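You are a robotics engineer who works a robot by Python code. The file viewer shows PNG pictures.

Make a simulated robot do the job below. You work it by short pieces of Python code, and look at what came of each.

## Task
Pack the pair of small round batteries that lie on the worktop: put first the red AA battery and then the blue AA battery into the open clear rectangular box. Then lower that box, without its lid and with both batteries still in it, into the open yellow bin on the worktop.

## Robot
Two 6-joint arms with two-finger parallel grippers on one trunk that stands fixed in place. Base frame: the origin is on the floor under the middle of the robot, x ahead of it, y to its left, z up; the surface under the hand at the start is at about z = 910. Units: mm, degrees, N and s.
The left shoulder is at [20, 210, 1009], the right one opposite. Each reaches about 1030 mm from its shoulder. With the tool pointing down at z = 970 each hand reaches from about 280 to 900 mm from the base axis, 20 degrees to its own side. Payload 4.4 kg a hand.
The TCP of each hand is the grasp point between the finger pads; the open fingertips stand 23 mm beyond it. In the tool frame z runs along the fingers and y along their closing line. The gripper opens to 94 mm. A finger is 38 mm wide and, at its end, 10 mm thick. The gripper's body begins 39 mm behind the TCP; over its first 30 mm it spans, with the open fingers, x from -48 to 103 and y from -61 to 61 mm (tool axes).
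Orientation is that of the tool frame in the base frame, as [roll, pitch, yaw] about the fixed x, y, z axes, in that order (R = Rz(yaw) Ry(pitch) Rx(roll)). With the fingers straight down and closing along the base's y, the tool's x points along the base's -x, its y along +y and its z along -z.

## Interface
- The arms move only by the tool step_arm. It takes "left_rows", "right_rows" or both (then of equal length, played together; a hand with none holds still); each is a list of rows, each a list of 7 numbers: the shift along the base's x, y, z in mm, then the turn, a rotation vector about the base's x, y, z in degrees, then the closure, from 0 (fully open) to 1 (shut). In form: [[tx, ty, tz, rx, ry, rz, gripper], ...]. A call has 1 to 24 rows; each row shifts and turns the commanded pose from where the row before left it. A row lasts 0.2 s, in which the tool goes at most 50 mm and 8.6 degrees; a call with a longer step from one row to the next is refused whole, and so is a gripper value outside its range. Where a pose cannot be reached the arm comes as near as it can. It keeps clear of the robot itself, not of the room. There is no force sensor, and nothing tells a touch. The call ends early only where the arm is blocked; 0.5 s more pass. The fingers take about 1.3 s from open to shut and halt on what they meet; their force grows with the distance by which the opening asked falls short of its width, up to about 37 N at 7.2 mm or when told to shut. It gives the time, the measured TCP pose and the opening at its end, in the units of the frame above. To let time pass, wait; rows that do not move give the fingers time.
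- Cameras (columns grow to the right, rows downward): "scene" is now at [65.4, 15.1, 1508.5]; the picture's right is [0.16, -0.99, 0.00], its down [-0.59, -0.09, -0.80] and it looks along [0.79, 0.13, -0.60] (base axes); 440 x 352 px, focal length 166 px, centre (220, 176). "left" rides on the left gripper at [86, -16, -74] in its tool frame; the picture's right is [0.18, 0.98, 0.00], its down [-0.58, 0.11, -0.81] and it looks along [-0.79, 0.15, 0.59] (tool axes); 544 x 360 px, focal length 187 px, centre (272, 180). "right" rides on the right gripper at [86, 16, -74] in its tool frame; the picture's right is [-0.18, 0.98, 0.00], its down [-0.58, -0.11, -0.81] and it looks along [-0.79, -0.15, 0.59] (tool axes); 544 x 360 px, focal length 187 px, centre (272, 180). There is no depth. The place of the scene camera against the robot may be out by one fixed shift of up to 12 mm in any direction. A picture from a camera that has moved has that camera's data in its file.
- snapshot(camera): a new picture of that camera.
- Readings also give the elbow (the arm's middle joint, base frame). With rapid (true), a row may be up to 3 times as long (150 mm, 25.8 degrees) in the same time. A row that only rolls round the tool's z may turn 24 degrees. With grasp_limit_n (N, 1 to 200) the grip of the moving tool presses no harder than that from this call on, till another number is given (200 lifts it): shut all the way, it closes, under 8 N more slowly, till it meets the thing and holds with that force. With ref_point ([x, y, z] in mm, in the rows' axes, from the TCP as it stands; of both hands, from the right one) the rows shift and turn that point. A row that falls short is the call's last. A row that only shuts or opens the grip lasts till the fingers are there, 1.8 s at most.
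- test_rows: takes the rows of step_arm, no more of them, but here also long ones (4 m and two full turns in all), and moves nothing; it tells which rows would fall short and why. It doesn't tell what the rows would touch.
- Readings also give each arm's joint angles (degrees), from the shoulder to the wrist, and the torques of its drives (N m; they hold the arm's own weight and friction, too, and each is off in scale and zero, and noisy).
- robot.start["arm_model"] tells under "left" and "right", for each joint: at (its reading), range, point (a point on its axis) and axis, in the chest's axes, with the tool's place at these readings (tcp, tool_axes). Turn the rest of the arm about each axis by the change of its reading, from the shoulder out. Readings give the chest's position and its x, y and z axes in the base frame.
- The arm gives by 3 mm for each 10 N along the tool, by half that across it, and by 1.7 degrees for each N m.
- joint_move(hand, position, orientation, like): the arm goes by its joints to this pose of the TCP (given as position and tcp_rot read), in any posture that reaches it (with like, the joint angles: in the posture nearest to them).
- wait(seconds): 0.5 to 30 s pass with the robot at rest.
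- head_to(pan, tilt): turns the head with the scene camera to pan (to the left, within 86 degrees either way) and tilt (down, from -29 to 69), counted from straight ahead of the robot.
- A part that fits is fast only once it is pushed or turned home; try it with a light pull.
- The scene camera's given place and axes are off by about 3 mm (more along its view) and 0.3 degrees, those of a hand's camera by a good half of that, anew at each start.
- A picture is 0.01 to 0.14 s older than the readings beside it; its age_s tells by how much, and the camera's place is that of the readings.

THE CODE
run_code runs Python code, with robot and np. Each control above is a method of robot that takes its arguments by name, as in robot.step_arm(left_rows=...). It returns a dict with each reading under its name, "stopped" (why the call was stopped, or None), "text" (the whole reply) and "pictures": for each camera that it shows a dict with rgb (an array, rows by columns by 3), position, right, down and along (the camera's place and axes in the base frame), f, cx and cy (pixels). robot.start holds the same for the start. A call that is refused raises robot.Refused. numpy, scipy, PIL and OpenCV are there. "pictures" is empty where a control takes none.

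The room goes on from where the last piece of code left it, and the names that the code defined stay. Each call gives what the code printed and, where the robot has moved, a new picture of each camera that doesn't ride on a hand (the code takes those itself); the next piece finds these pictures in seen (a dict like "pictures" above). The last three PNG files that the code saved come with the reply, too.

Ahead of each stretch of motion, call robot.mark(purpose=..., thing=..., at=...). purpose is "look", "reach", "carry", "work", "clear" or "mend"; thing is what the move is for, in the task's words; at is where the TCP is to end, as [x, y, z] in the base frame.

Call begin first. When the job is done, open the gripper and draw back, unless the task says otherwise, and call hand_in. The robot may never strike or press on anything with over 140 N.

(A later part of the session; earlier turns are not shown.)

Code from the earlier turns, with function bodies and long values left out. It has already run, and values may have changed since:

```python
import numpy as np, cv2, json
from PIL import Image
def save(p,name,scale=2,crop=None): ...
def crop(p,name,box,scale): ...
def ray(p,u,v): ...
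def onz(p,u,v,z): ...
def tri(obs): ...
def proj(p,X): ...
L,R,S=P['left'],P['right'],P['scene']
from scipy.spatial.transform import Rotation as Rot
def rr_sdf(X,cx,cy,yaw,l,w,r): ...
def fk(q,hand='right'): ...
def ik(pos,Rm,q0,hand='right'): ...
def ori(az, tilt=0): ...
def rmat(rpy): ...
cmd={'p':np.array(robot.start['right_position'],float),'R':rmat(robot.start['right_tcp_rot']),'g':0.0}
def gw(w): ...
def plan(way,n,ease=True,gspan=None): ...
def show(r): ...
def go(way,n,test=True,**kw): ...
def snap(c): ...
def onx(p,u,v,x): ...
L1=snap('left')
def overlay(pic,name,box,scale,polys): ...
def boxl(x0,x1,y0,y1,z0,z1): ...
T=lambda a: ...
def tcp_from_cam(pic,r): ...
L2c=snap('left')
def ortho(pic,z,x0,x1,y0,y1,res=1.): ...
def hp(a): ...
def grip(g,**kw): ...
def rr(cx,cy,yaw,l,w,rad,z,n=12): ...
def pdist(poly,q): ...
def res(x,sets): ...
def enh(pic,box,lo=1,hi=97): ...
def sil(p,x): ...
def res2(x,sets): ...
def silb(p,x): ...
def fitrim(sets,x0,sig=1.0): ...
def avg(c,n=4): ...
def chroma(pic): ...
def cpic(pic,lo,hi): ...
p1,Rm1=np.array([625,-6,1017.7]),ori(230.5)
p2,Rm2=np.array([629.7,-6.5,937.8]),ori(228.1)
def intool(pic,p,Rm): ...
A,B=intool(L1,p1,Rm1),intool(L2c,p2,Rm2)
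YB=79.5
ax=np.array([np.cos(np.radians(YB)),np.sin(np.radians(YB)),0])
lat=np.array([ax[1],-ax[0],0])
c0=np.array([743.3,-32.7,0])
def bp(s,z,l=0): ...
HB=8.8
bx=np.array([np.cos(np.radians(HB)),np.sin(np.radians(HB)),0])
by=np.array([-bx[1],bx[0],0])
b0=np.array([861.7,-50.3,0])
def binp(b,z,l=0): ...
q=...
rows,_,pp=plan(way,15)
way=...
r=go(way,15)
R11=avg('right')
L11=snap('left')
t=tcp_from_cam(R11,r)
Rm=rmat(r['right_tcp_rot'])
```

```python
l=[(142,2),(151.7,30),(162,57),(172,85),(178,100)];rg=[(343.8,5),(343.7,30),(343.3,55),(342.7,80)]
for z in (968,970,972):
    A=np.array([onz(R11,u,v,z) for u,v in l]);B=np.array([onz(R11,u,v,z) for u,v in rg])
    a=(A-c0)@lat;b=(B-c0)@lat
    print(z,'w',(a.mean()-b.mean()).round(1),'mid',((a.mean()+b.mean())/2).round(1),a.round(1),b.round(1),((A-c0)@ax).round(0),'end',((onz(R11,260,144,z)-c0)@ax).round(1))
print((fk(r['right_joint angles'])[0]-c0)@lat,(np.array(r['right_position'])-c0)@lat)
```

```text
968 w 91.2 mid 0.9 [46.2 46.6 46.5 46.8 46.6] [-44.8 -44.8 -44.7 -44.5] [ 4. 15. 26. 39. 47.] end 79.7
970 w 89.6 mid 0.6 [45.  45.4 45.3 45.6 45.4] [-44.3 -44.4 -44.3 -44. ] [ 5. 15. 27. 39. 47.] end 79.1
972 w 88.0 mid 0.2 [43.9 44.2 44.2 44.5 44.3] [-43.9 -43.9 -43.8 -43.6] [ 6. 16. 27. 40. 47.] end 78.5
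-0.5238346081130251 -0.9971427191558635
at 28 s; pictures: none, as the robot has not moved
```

```python
c0=c0+2.3*lat
r=go([(bp(88,977),259.5,26,0),(bp(32,977),259.5,35,0)],10)
R12=avg('right');t=tcp_from_cam(R12,r);print(t,(t-c0)@ax,(t-c0)@lat)
overlay(R12,'r.png',(100,0,440,230),4,[(rr(743.6,-34,79.5,161,90,27,970),(255,0,0))])
crop(enh(R12,(140,0,400,200),1,99),'r2.png',(130,0,400,215),5)
```

```text
max step 8.8 1.3
t 30.7 stopped None pos [750.7, -0.3, 977.7] rot [-179.8, -35.1, -100.7] w 93.8 q [-27.3, 70.3, 0.0, 51.3, -42.6, 95.4, -40.2] tq [-12.38, -38.73, 0.04, -10.5, -1.43, 0.52, 0.06]
 err [-0.7  1.4  0.7] [-0.13 -0.14 -0.09]
[ 7.49445016e+02 -9.59855874e-01  9.77952532e+02] 32.3284926242994 -2.0420651047975937
at 31 s; pictures: scene, r.png, r2.png
```

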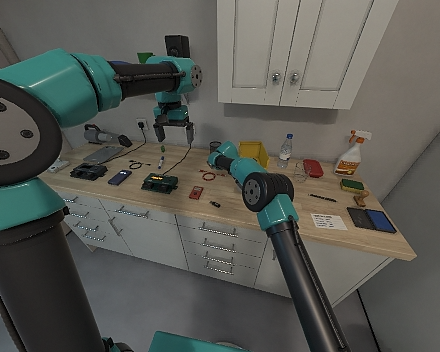

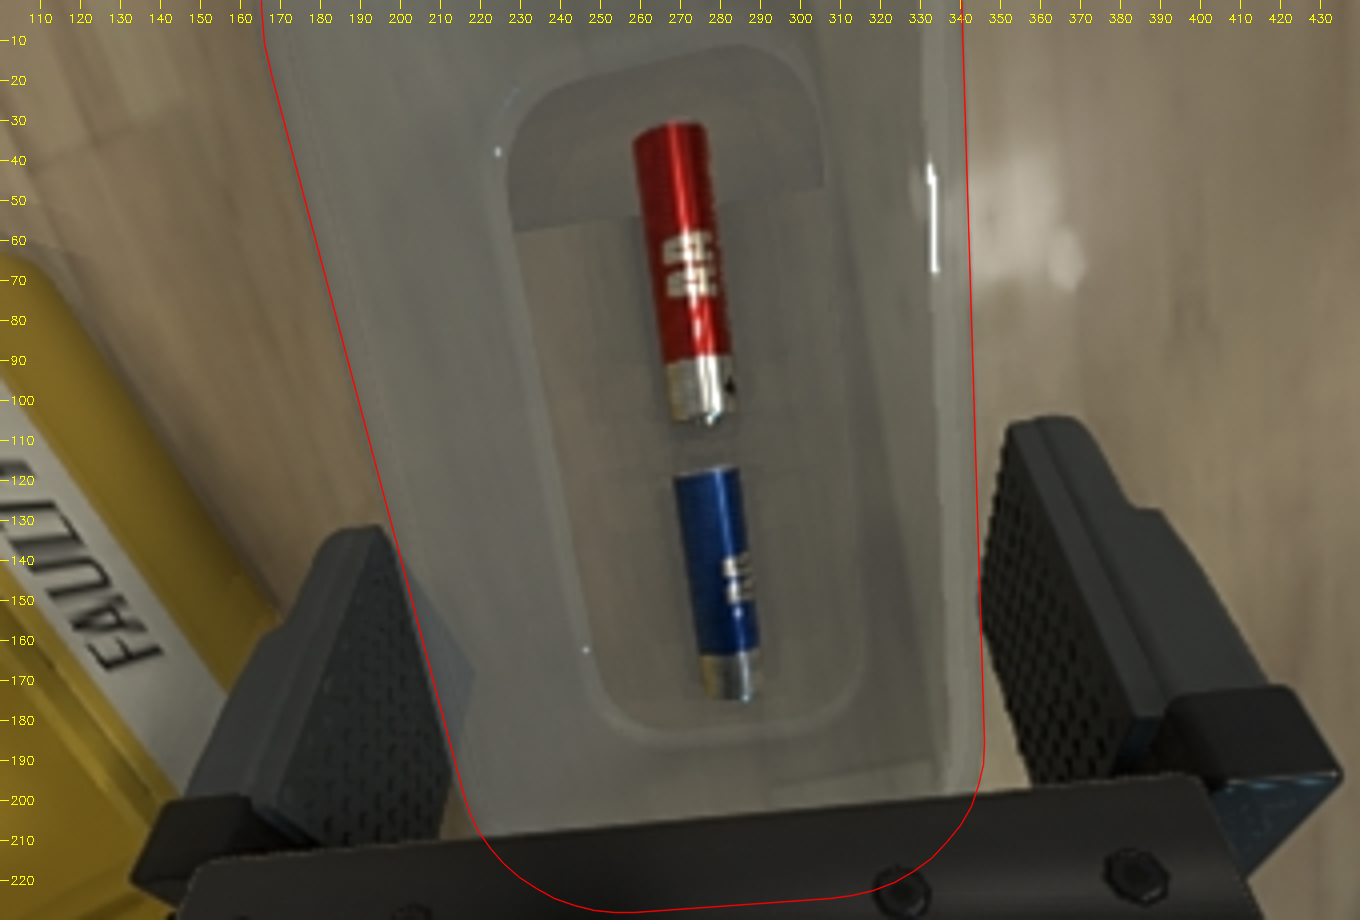

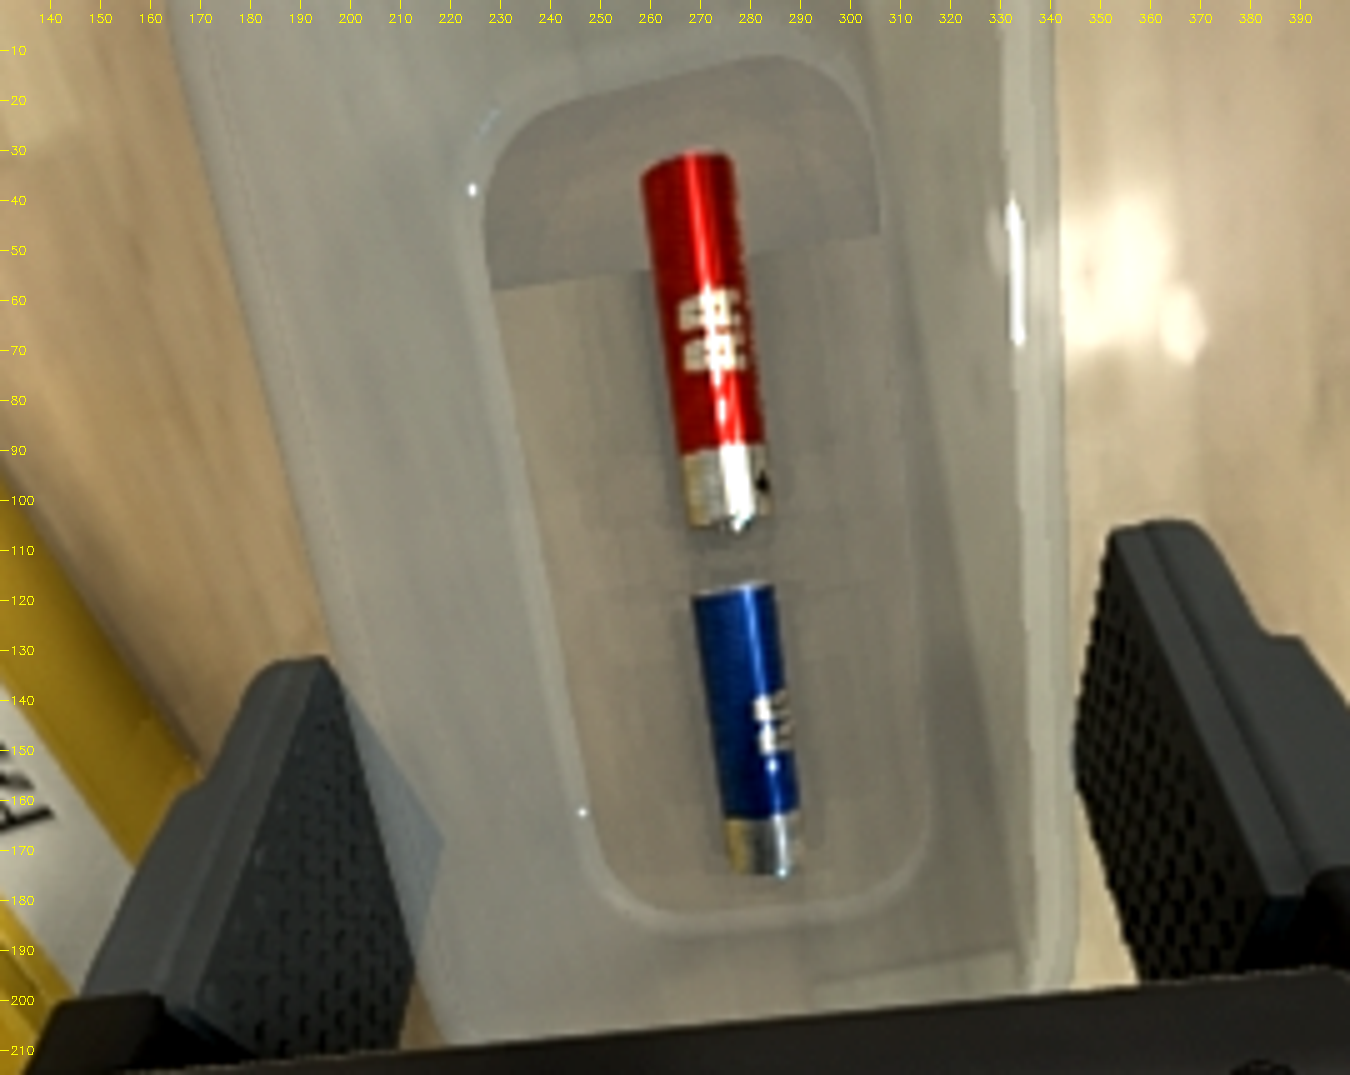

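```python
r=grip(1.0,grasp_limit_n=14)
R13=avg('right');t13=tcp_from_cam(R13,r);Rm13=rmat(r['right_tcp_rot'])
overlay(R13,'r.png',(100,0,440,230),4,[(rr(743.6,-34,79.5,161,90,27,970),(255,0,0))])
way=[(bp(32,1020),260.5,35,1),((735,-22,1056),285,35,1),((720,-55,1062),335,35,1),(binp(-125,1062),368.8,35,1)]
rows,_,pp=plan(way,22);print(robot.test_rows(right_rows=rows)['text']);a=np.array(rows);print(np.linalg.norm(a[:,3:6],axis=1).round(1),pp.round(0))
```

```text
t 31.6 stopped None pos [750.7, -0.3, 977.6] rot [-179.9, -35.1, -100.6] w 90.2 q [-27.3, 70.3, 0.0, 51.3, -42.6, 95.4, -40.2] tq [-12.22, -38.33, 0.03, -10.64, -1.54, 0.58, 0.0]
 err [-0.7  1.4  0.6] [-0.11 -0.06 -0.04]
every row is in reach
[0.2 0.5 3.6 5.9 5.9 5.9 5.9 5.9 5.9 5.9 5.9 5.9 5.9 5.9 5.9 5.9 5.9 5.9
 5.9 5.9 3.5 1.2] [[ 751.   -2.  977.]
 [ 751.   -2.  985.]
 [ 751.   -2. 1008.]
 [ 751.   -2. 1028.]
 [ 747.   -6. 1040.]
 [ 742.  -13. 1049.]
 [ 737.  -19. 1054.]
 [ 734.  -24. 1057.]
 [ 731.  -28. 1058.]
 [ 729.  -32. 1059.]
 [ 727.  -37. 1060.]
 [ 724.  -41. 1061.]
 [ 723.  -44. 1061.]
 [ 721.  -48. 1062.]
 [ 720.  -52. 1062.]
 [ 720.  -55. 1062.]
 [ 721.  -58. 1062.]
 [ 723.  -61. 1062.]
 [ 726.  -63. 1062.]
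 [ 730.  -66. 1062.]
 [ 734.  -68. 1062.]
 [ 737.  -69. 1062.]
 [ 738.  -69. 1062.]]
at 32 s; pictures: scene, r.png
```

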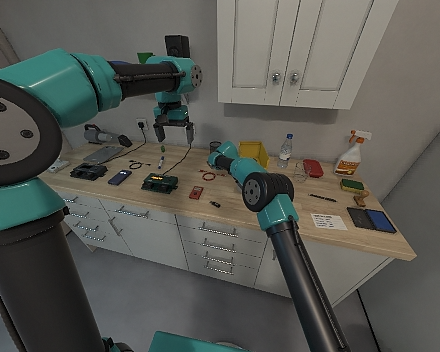

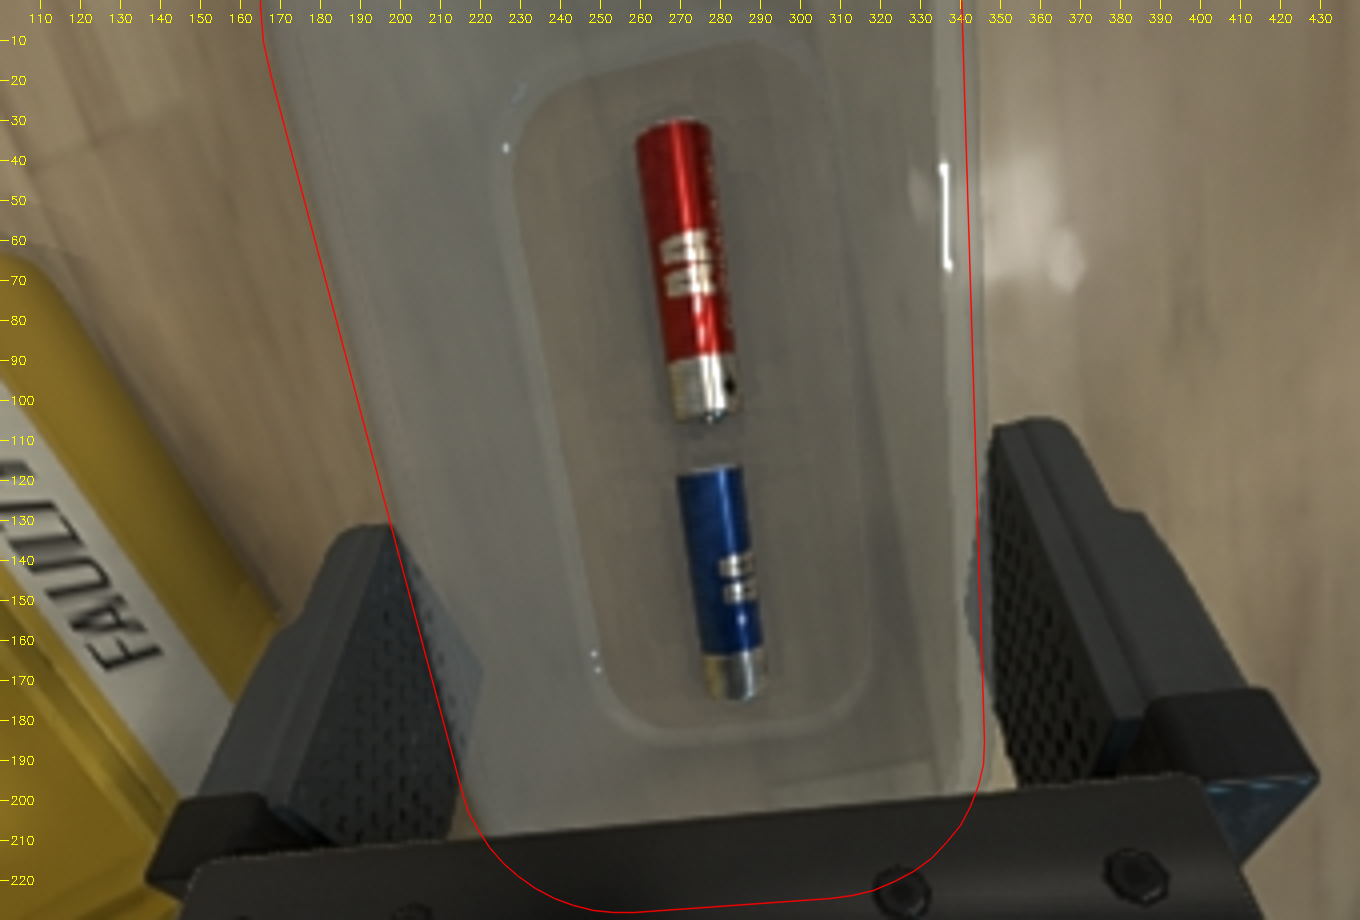

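```python
robot.mark(purpose='carry',thing='clear rectangular box',at=binp(72,979).round().tolist())
r=go([(bp(32,1018),259.5,35,1)],5)
R14=avg('right');t=tcp_from_cam(R14,r);Rm=rmat(r['right_tcp_rot'])
rimT=(rr(742,-34,79.5,161,91,27,970)-t13)@Rm13
overlay(R14,'r.png',(100,0,440,230),4,[(rimT@Rm.T+t,(255,0,0))])
```

```text
max step 15.8 0.0
t 33.1 stopped None pos [749.7, -1.3, 1019.2] rot [-179.7, -35.1, -100.7] w 90.2 q [-28.3, 69.1, 0.0, 47.7, -42.5, 99.4, -42.8] tq [-11.16, -37.74, -0.12, -11.57, -1.8, 0.71, -0.04]
 err [-1.7  0.4  1.2] [-0.14 -0.22 -0.03]
at 33 s; pictures: scene, r.png
```

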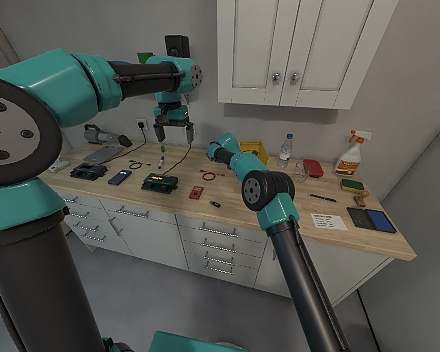

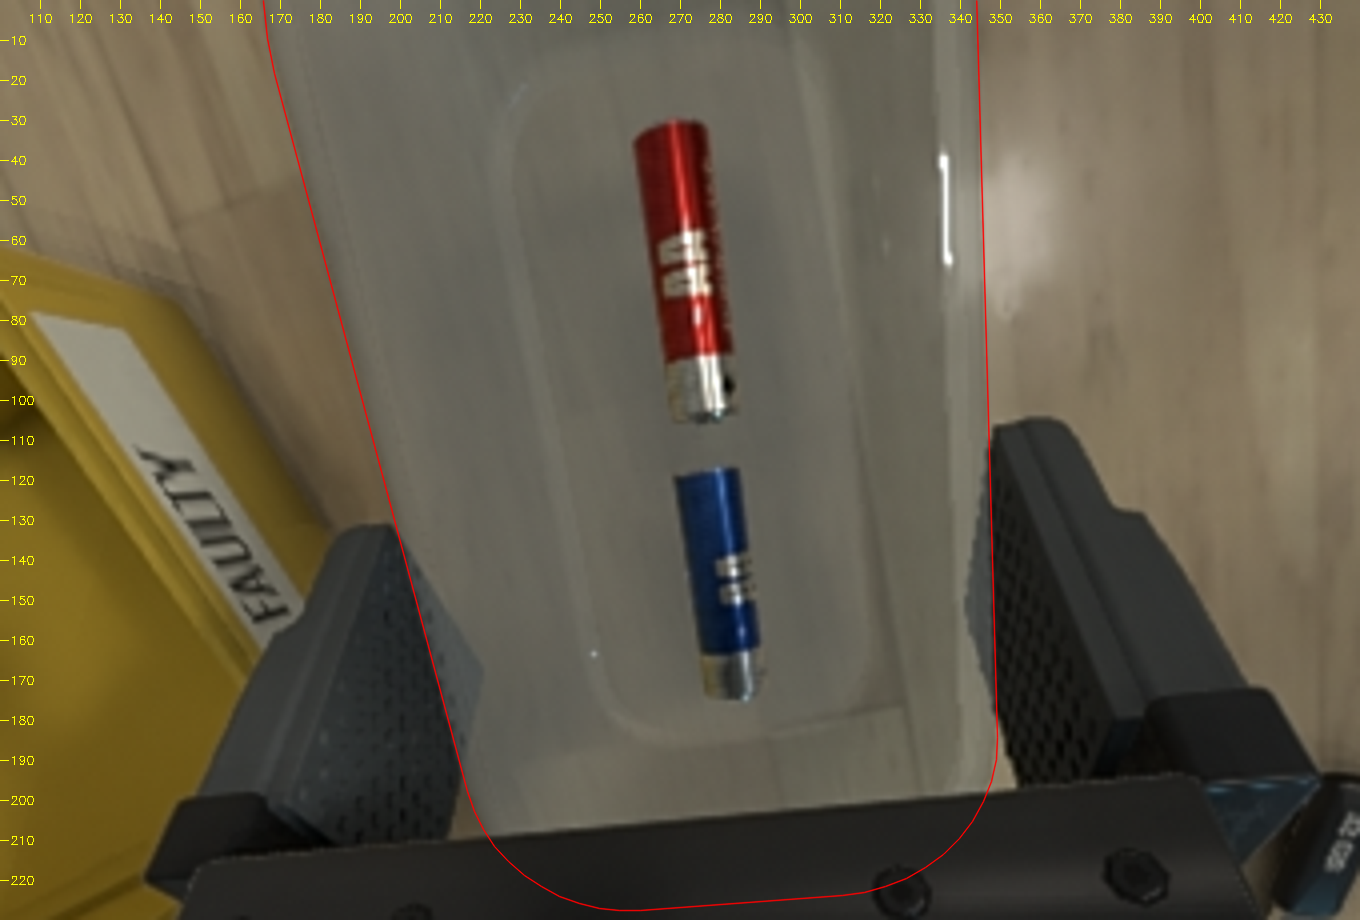

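```python
way=[((735,-22,1052),285,35,1),((718,-55,1064),335,35,1),(binp(-135,1064),366,35,1),(binp(-105,1064),368.8,35,1),(binp(-15,1064),368.8,35,1)]
rows,_,pp=plan(way,24);a=np.array(rows)
# sweep check of the rim against the bin's front posts
Rk=cmd['R'];posts=[binp(0,0,65)[:2],binp(0,0,-65)[:2]];m=[]
for i,row in enumerate(a):
    Rk=Rot.from_rotvec(row[3:6],degrees=True).as_matrix()@Rk;W=(rimT@Rk.T+pp[i+1])[:,:2]
    m.append(round(min(abs(pdist(W,q)) for q in posts)))
tr=robot.test_rows(right_rows=rows)['text'];print(m,tr)
if min(m)>=15 and 'every row' in tr:
    r=go(way,24)
    R15=avg('right');L15=snap('left');t=tcp_from_cam(R15,r);Rm=rmat(r['right_tcp_rot']);print(t,(t-b0)@bx,(t-b0)@by)
    binl=[(np.array([binp(0,1035,63.5),binp(0,980,63.5),binp(0,980,-63.5),binp(0,1035,-63.5)]),(0,255,255)),(np.array([binp(130,1035,70),binp(0,1035,70)]),(0,255,255)),(np.array([binp(130,1035,-70),binp(0,1035,-70)]),(0,255,255))]
    overlay(R15,'r.png',(0,0,544,260),2.6,[(rimT@Rm.T+t,(255,0,0))]+binl)
    crop(L15,'l.png',(0,0,240,190),5)
```

```text
[54, 58, 64, 70, 74, 68, 64, 59, 56, 53, 51, 50, 50, 50, 49, 46, 42, 39, 37, 24, 18, 18, 18, 18] every row is in reach
max step 34.9 5.9
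t 38.2 stopped None pos [846.7, -53.0, 1064.7] rot [-179.6, -35.1, 8.8] w 90.2 q [-19.6, 51.2, 0.0, 70.4, -40.4, 34.9, -146.7] tq [-12.1, -35.39, 0.06, -12.29, -1.56, -0.64, 0.06]
 err [-0.2 -0.4  0.7] [ 0.34 -0.05  0.23]
[ 846.62564233  -51.34279458 1065.29933209] -15.056440885323983 1.2756440121250727
at 38 s; pictures: scene, r.png, l.png
```

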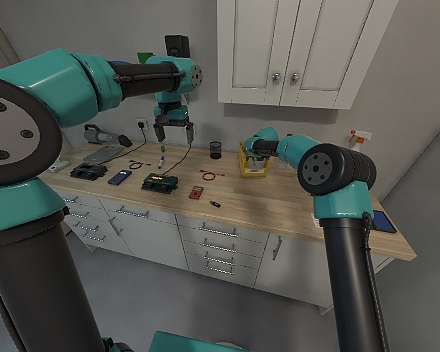

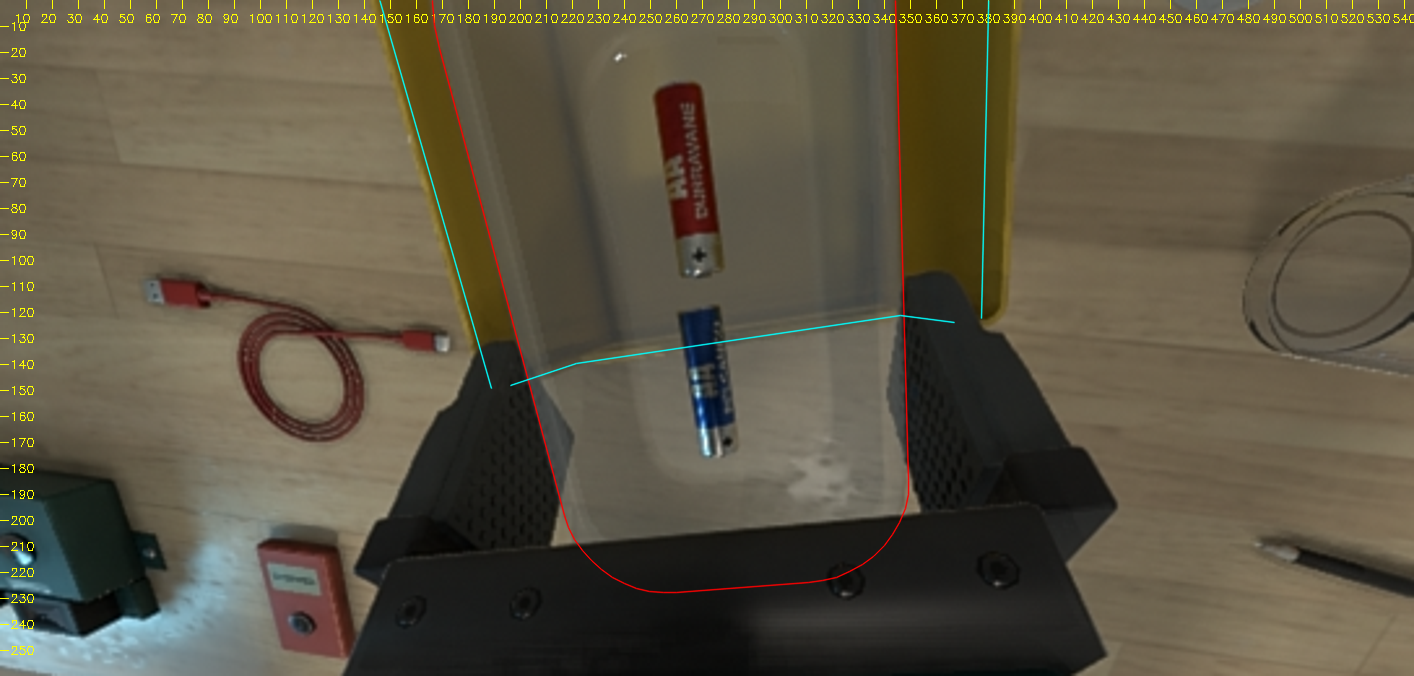

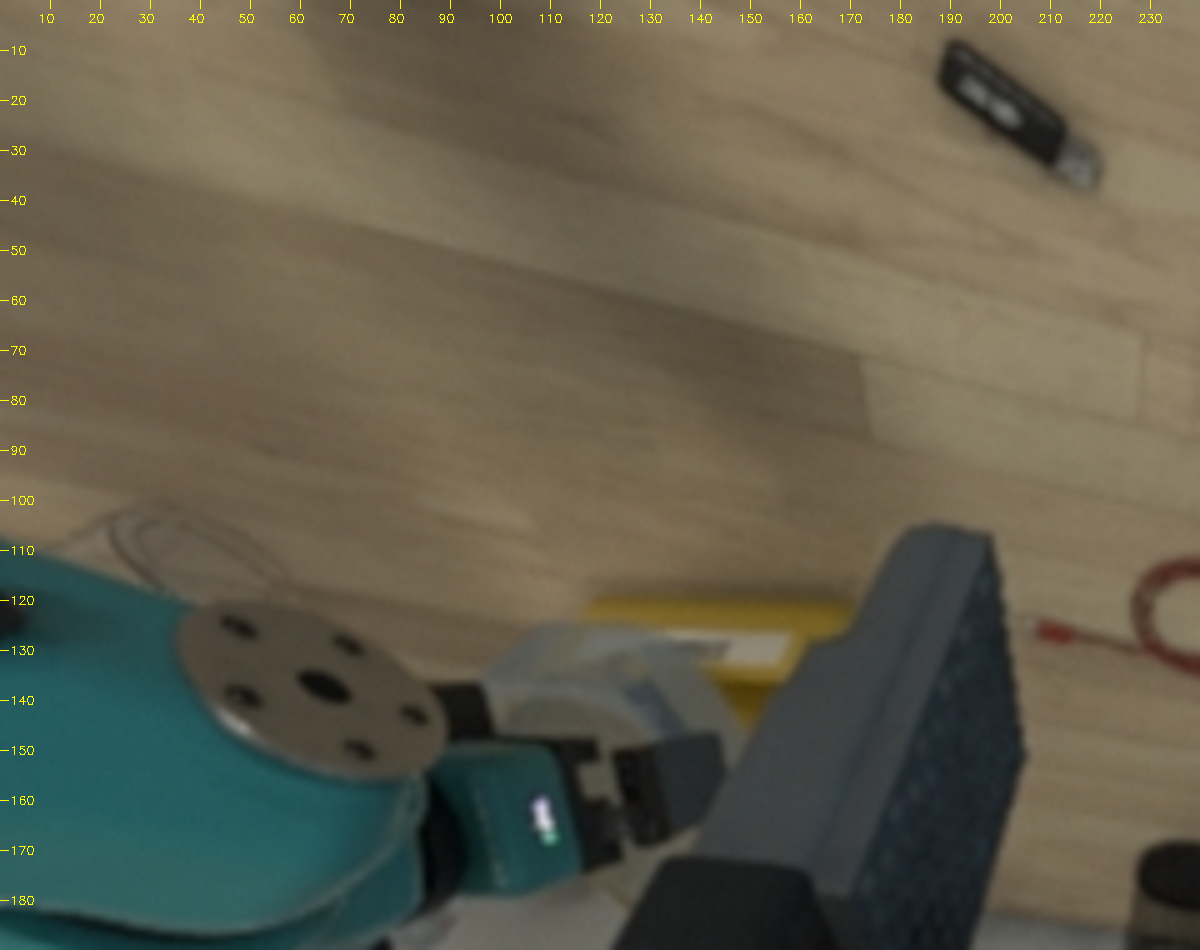

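```python
crop(enh(R15,(135,0,230,150),1,99),'r.png',(130,0,240,160),7)
crop(enh(R15,(330,0,410,135),1,99),'r2.png',(310,0,410,150),7)
def inbin(W): return np.array([(W-b0)@bx,(W-b0)@by,W[2]]).round(1)
A=intool(L15,t,Rm)
print('cube',onx(A,97,136.5,-48).round(1),onx(A,86,136.5,-48).round(1))
overlay(L15,'l.png',(60,110,170,190),10,[(boxl(-48,-23,-12,12,-40,-70)@Rm.T+t,(255,255,0))])
```

```text
cube [-48.  -13.2 -45. ] [-48.    4.1 -49. ]
at 38 s; pictures: r.png, r2.png, l.png
```

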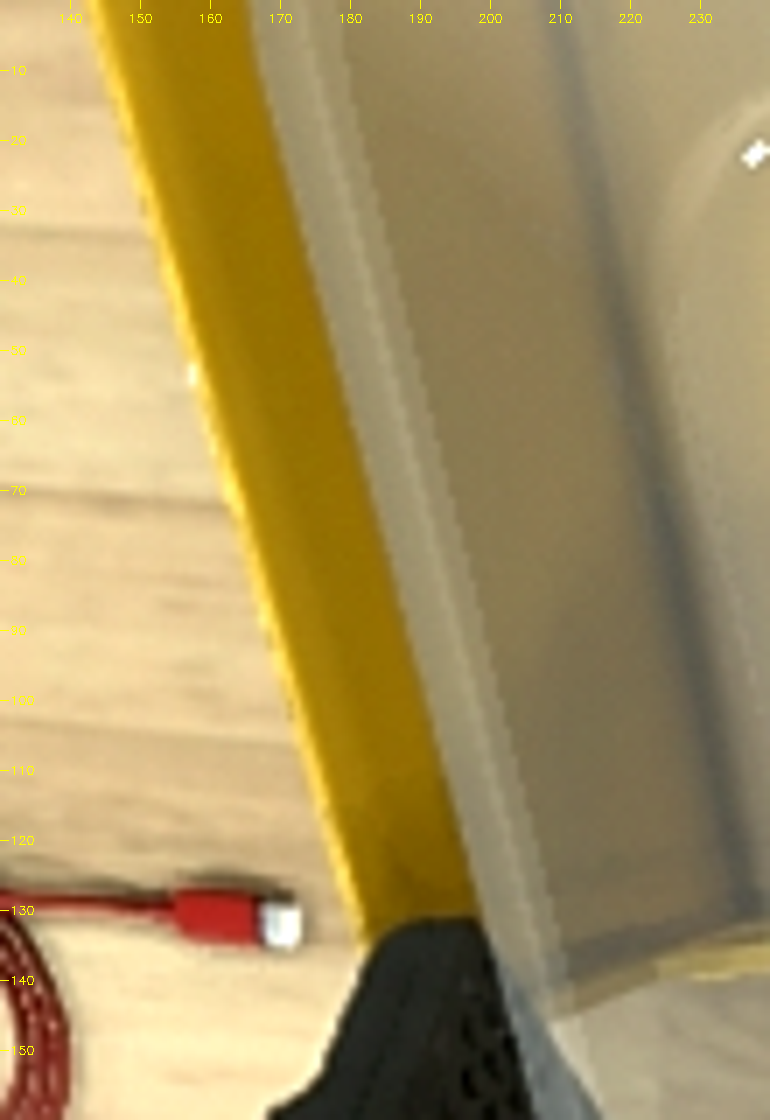

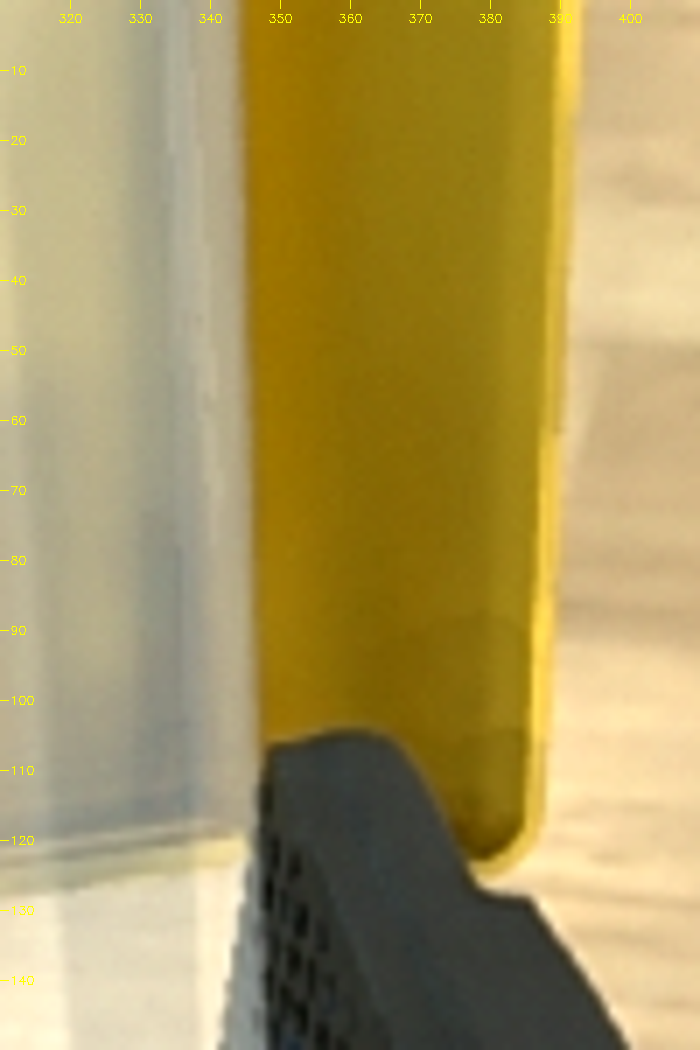

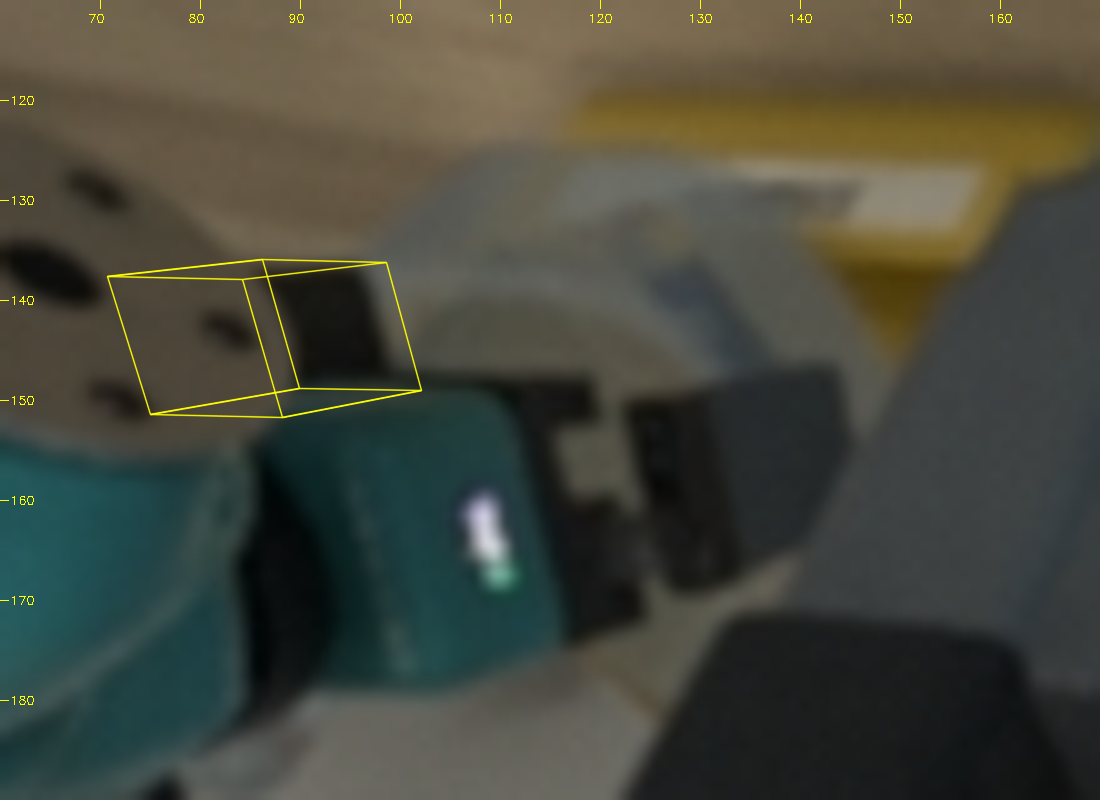

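```python
for z in (1033,1036):
    print(z,'left inner',[inbin(onz(R15,u,v,z)) for u,v in [(145.3,5),(159,53),(172.5,100),(182,132)]])
    print(z,'right inner',[inbin(onz(R15,u,v,z)) for u,v in [(389.3,5),(387.5,60),(385.7,100),(385,117),(379,122.5)]])
print('lip inner',[inbin(onz(R15,u,v,980)) for u,v in [(226,136.5),(238,134.5),(312,124.5),(343,119.7)]])
print('finger centre',inbin(t+Rm@np.array([0,0.65,0])))
print('rim near end',inbin((rimT@Rm.T+t)[np.argmin((rimT@Rm.T)@bx)]),'far',inbin((rimT@Rm.T+t)[np.argmax((rimT@Rm.T)@bx)]))
way=[(binp(50,1062,-2.5),368.8,35,1),(binp(68,1040,-2.5),368.8,35,1),(binp(73,1000,-2.5),368.8,35,1)]
rows,_,pp=plan(way,10);print([inbin(p) for p in pp]);print(robot.test_rows(right_rows=rows)['text'])
q=np.array(r['right_joint angles'])
for p in pp[3:]:
    q,e=ik(p,ori(368.8,35),q);print(q.round(0),round(e,1))
```

```text
1033 left inner [array([  94.6,   72.6, 1033. ]), array([  67.5,   72.7, 1033. ]), array([  37. ,   72.9, 1033. ]), array([  13.5,   72.7, 1033. ])]
1033 right inner [array([  64.6,  -75.9, 1033. ]), array([  36.6,  -76. , 1033. ]), array([  13.3,  -75.8, 1033. ]), array([   2.5,  -75.7, 1033. ]), array([-6.000e-01, -7.200e+01,  1.033e+03])]
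1036 left inner [array([  92.9,   70.7, 1036. ]), array([  66.3,   70.9, 1036. ]), array([  36.5,   71. , 1036. ]), array([  13.5,   70.9, 1036. ])]
1036 right inner [array([  63.5,  -74.6, 1036. ]), array([  36.1,  -74.7, 1036. ]), array([  13.3,  -74.5, 1036. ]), array([   2.7,  -74.5, 1036. ]), array([-3.000e-01, -7.080e+01,  1.036e+03])]
lip inner [array([  2.4,  58.1, 980. ]), array([  2.6,  44.7, 980. ]), array([  1.6, -31.4, 980. ]), array([  1.8, -60.7, 980. ])]
finger centre [-1.5100e+01  6.0000e-01  1.0653e+03]
rim near end [ -61.7   18.5 1057.5] far [  99.5  -17.7 1057.4]
[array([ -15.,    0., 1064.]), array([-1.060e+01, -2.000e-01,  1.064e+03]), array([ 1.9000e+00, -8.0000e-01,  1.0639e+03]), array([  20.7,   -1.7, 1063.6]), array([  37.2,   -2.2, 1062.9]), array([  51.4,   -2.5, 1061.7]), array([  64.3,   -2.5, 1048.7]), array([  69.7,   -2.5, 1032.3]), array([  72.3,   -2.5, 1015.2]), array([  73. ,   -2.5, 1003.9]), array([  73. ,   -2.5, 1000. ])]
every row is in reach
[ -19.   57.    0.   57.  -35.   41. -154.] 0.0
[ -19.   61.    0.   50.  -33.   44. -157.] 0.0
[ -19.   64.    0.   42.  -30.   48. -161.] 0.0
[ -19.   69.    0.   34.  -29.   50. -163.] 0.0
[ -18.   71.    0.   32.  -28.   50. -164.] 0.0
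[ -18.   71.    0.   33.  -29.   48. -163.] 0.0
[ -17.   71.    0.   35.  -29.   47. -162.] 0.0
[ -17.   71.    0.   35.  -30.   46. -162.] 0.0
at 38 s; pictures: scene
```

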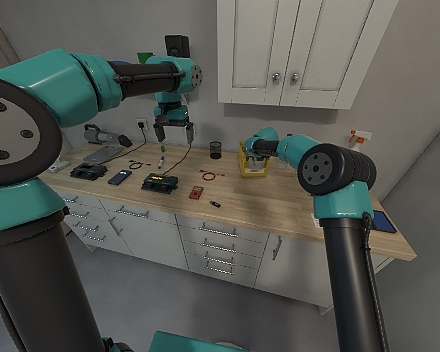

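```python
way=[(binp(50,1062,-2.3),368.8,35,1),(binp(68,1040,-2.3),368.8,35,1),(binp(72,1005,-2.3),368.8,35,1),(binp(72,980,-2.3),368.8,35,1)]
r=go(way,14)
R16=avg('right');L16=snap('left');t=tcp_from_cam(R16,r);Rm=rmat(r['right_tcp_rot']);print(inbin(t))
overlay(R16,'r.png',(0,0,544,260),2.6,[(rimT@Rm.T+t,(255,0,0))])
crop(L16,'l.png',(60,90,200,200),8)
```

```text
max step 15.1 0.0
t 41.4 stopped None pos [932.3, -41.3, 980.6] rot [-179.6, -35.1, 8.8] w 90.2 q [-16.9, 71.0, 0.0, 39.3, -31.0, 42.7, -160.3] tq [-13.26, -40.6, 0.06, -11.87, -1.37, -0.66, 0.0]
 err [-0.9  0.3  0.6] [ 0.34 -0.05  0.23]
[ 7.170e+01 -3.000e-01  9.818e+02]
at 41 s; pictures: scene, r.png, l.png
```

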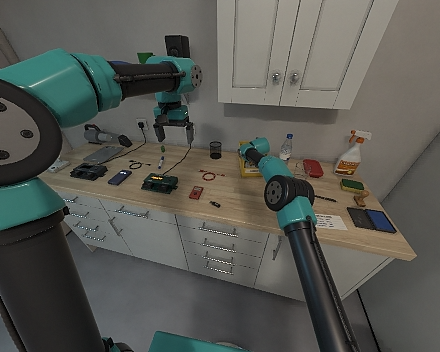

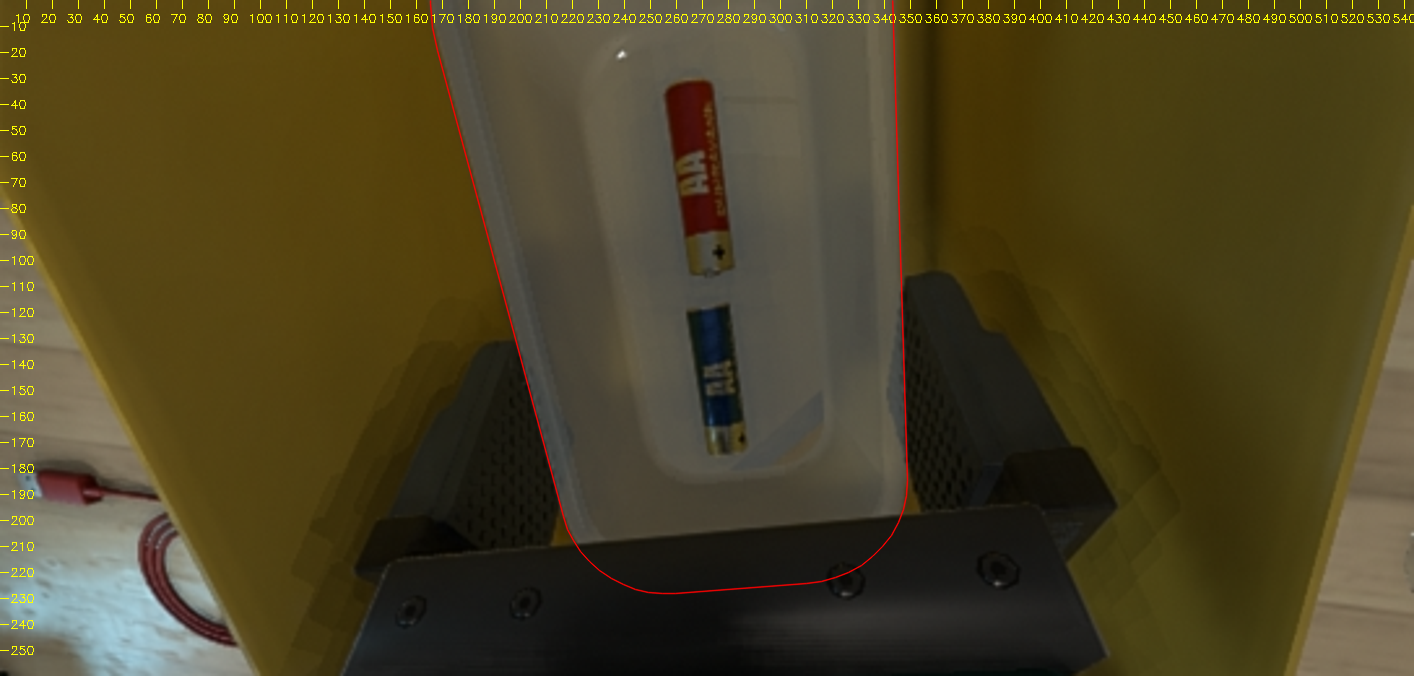

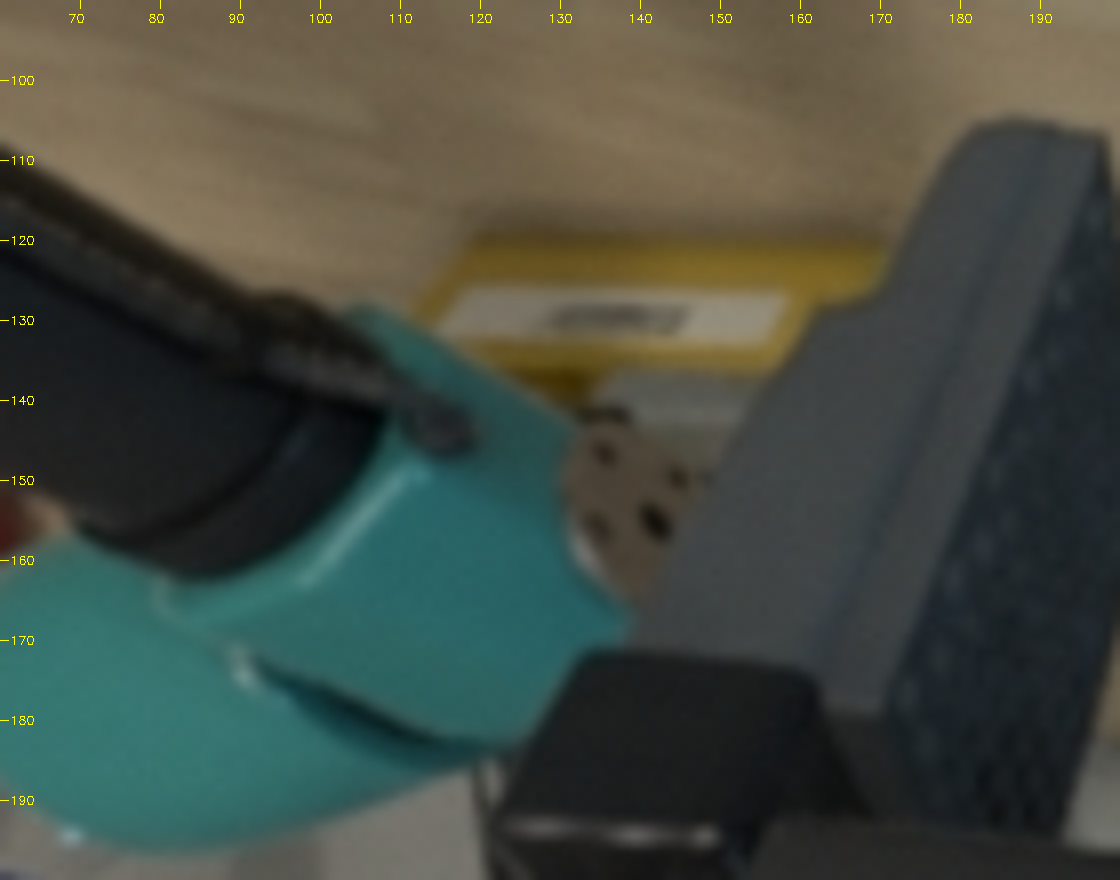

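```python
robot.mark(purpose='clear',thing='clear rectangular box',at=binp(-130,1120,-40).round().tolist())
r=grip(0.0)
Rr=snap('right')
r=go([(binp(66,1012,-2.3),368.8,35,0),(binp(48,1076,-2.3),368.8,35,0)],8)
R17=avg('right');L17=snap('left')
crop(enh(R17,(100,0,440,200),0.5,99.5),'r.png',(100,0,440,220),4)
```

```text
t 42.0 stopped None pos [932.3, -41.3, 980.7] rot [-179.7, -35.1, 8.8] w 93.8 q [-16.9, 71.0, 0.0, 39.2, -30.9, 42.8, -160.3] tq [-13.52, -40.6, -0.01, -11.51, -1.45, -0.67, 0.07]
 err [-0.9  0.3  0.7] [ 0.26 -0.06  0.17]
max step 17.7 0.0
t 43.9 stopped None pos [909.2, -45.0, 1076.3] rot [-179.7, -35.2, 8.9] w 93.8 q [-19.4, 63.5, 0.0, 41.7, -29.7, 48.2, -161.0] tq [-12.84, -37.54, 0.0, -11.44, -1.38, -0.52, 0.02]
 err [-0.3  0.2  0.3] [ 0.27 -0.16  0.27]
at 44 s; pictures: scene, r.png
```

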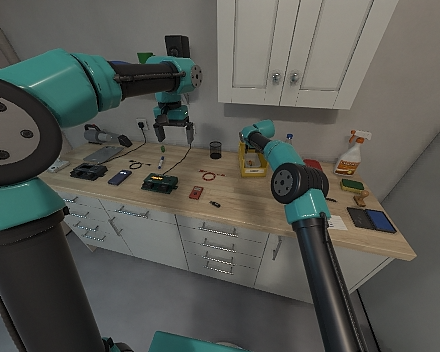

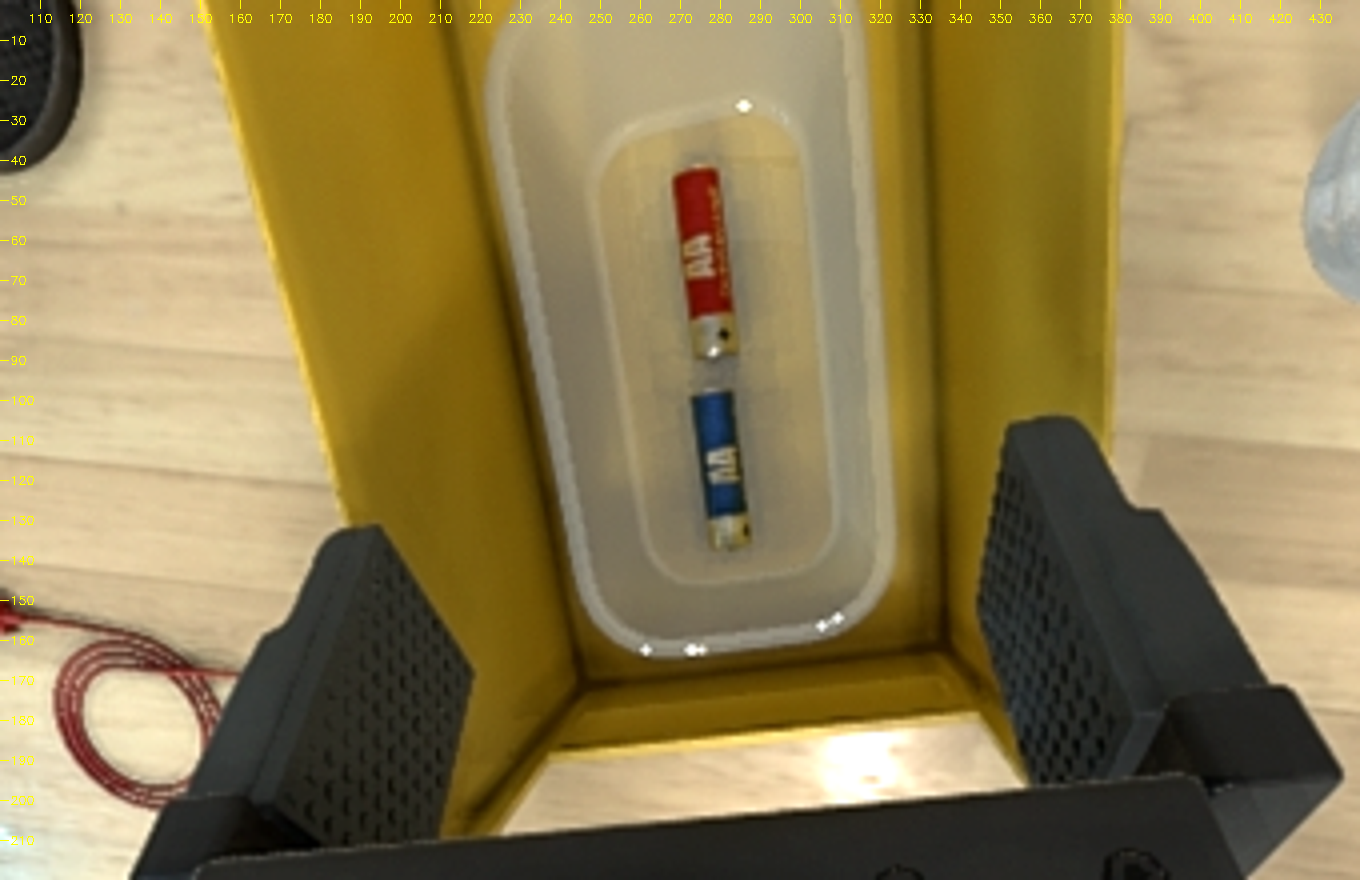

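```python
r=go([(binp(-30,1095,-8),368.8,35,0),(binp(-130,1120,-40),368.8,35,0)],8)
Sf=snap('scene');Lf=snap('left')
box=(130,120,400,240)
a=np.vstack([np.array(Image.fromarray(p['rgb']).crop(box).resize((1350,600),Image.BICUBIC)) for p in (S,Sf)])
Image.fromarray(a).save('s.png');save(Lf,'l.png',2.5)
```

```text
max step 33.9 0.0
t 45.9 stopped None pos [737.8, -108.1, 1119.6] rot [-179.7, -35.2, 8.8] w 93.8 q [-19.3, 33.1, 0.0, 95.5, -48.2, 29.7, -137.7] tq [-9.34, -26.29, 0.0, -11.29, -1.2, -0.4, 0.01]
 err [-1.5  1.6 -0.4] [ 0.27 -0.16  0.17]
at 46 s; pictures: scene, s.png, l.png
```

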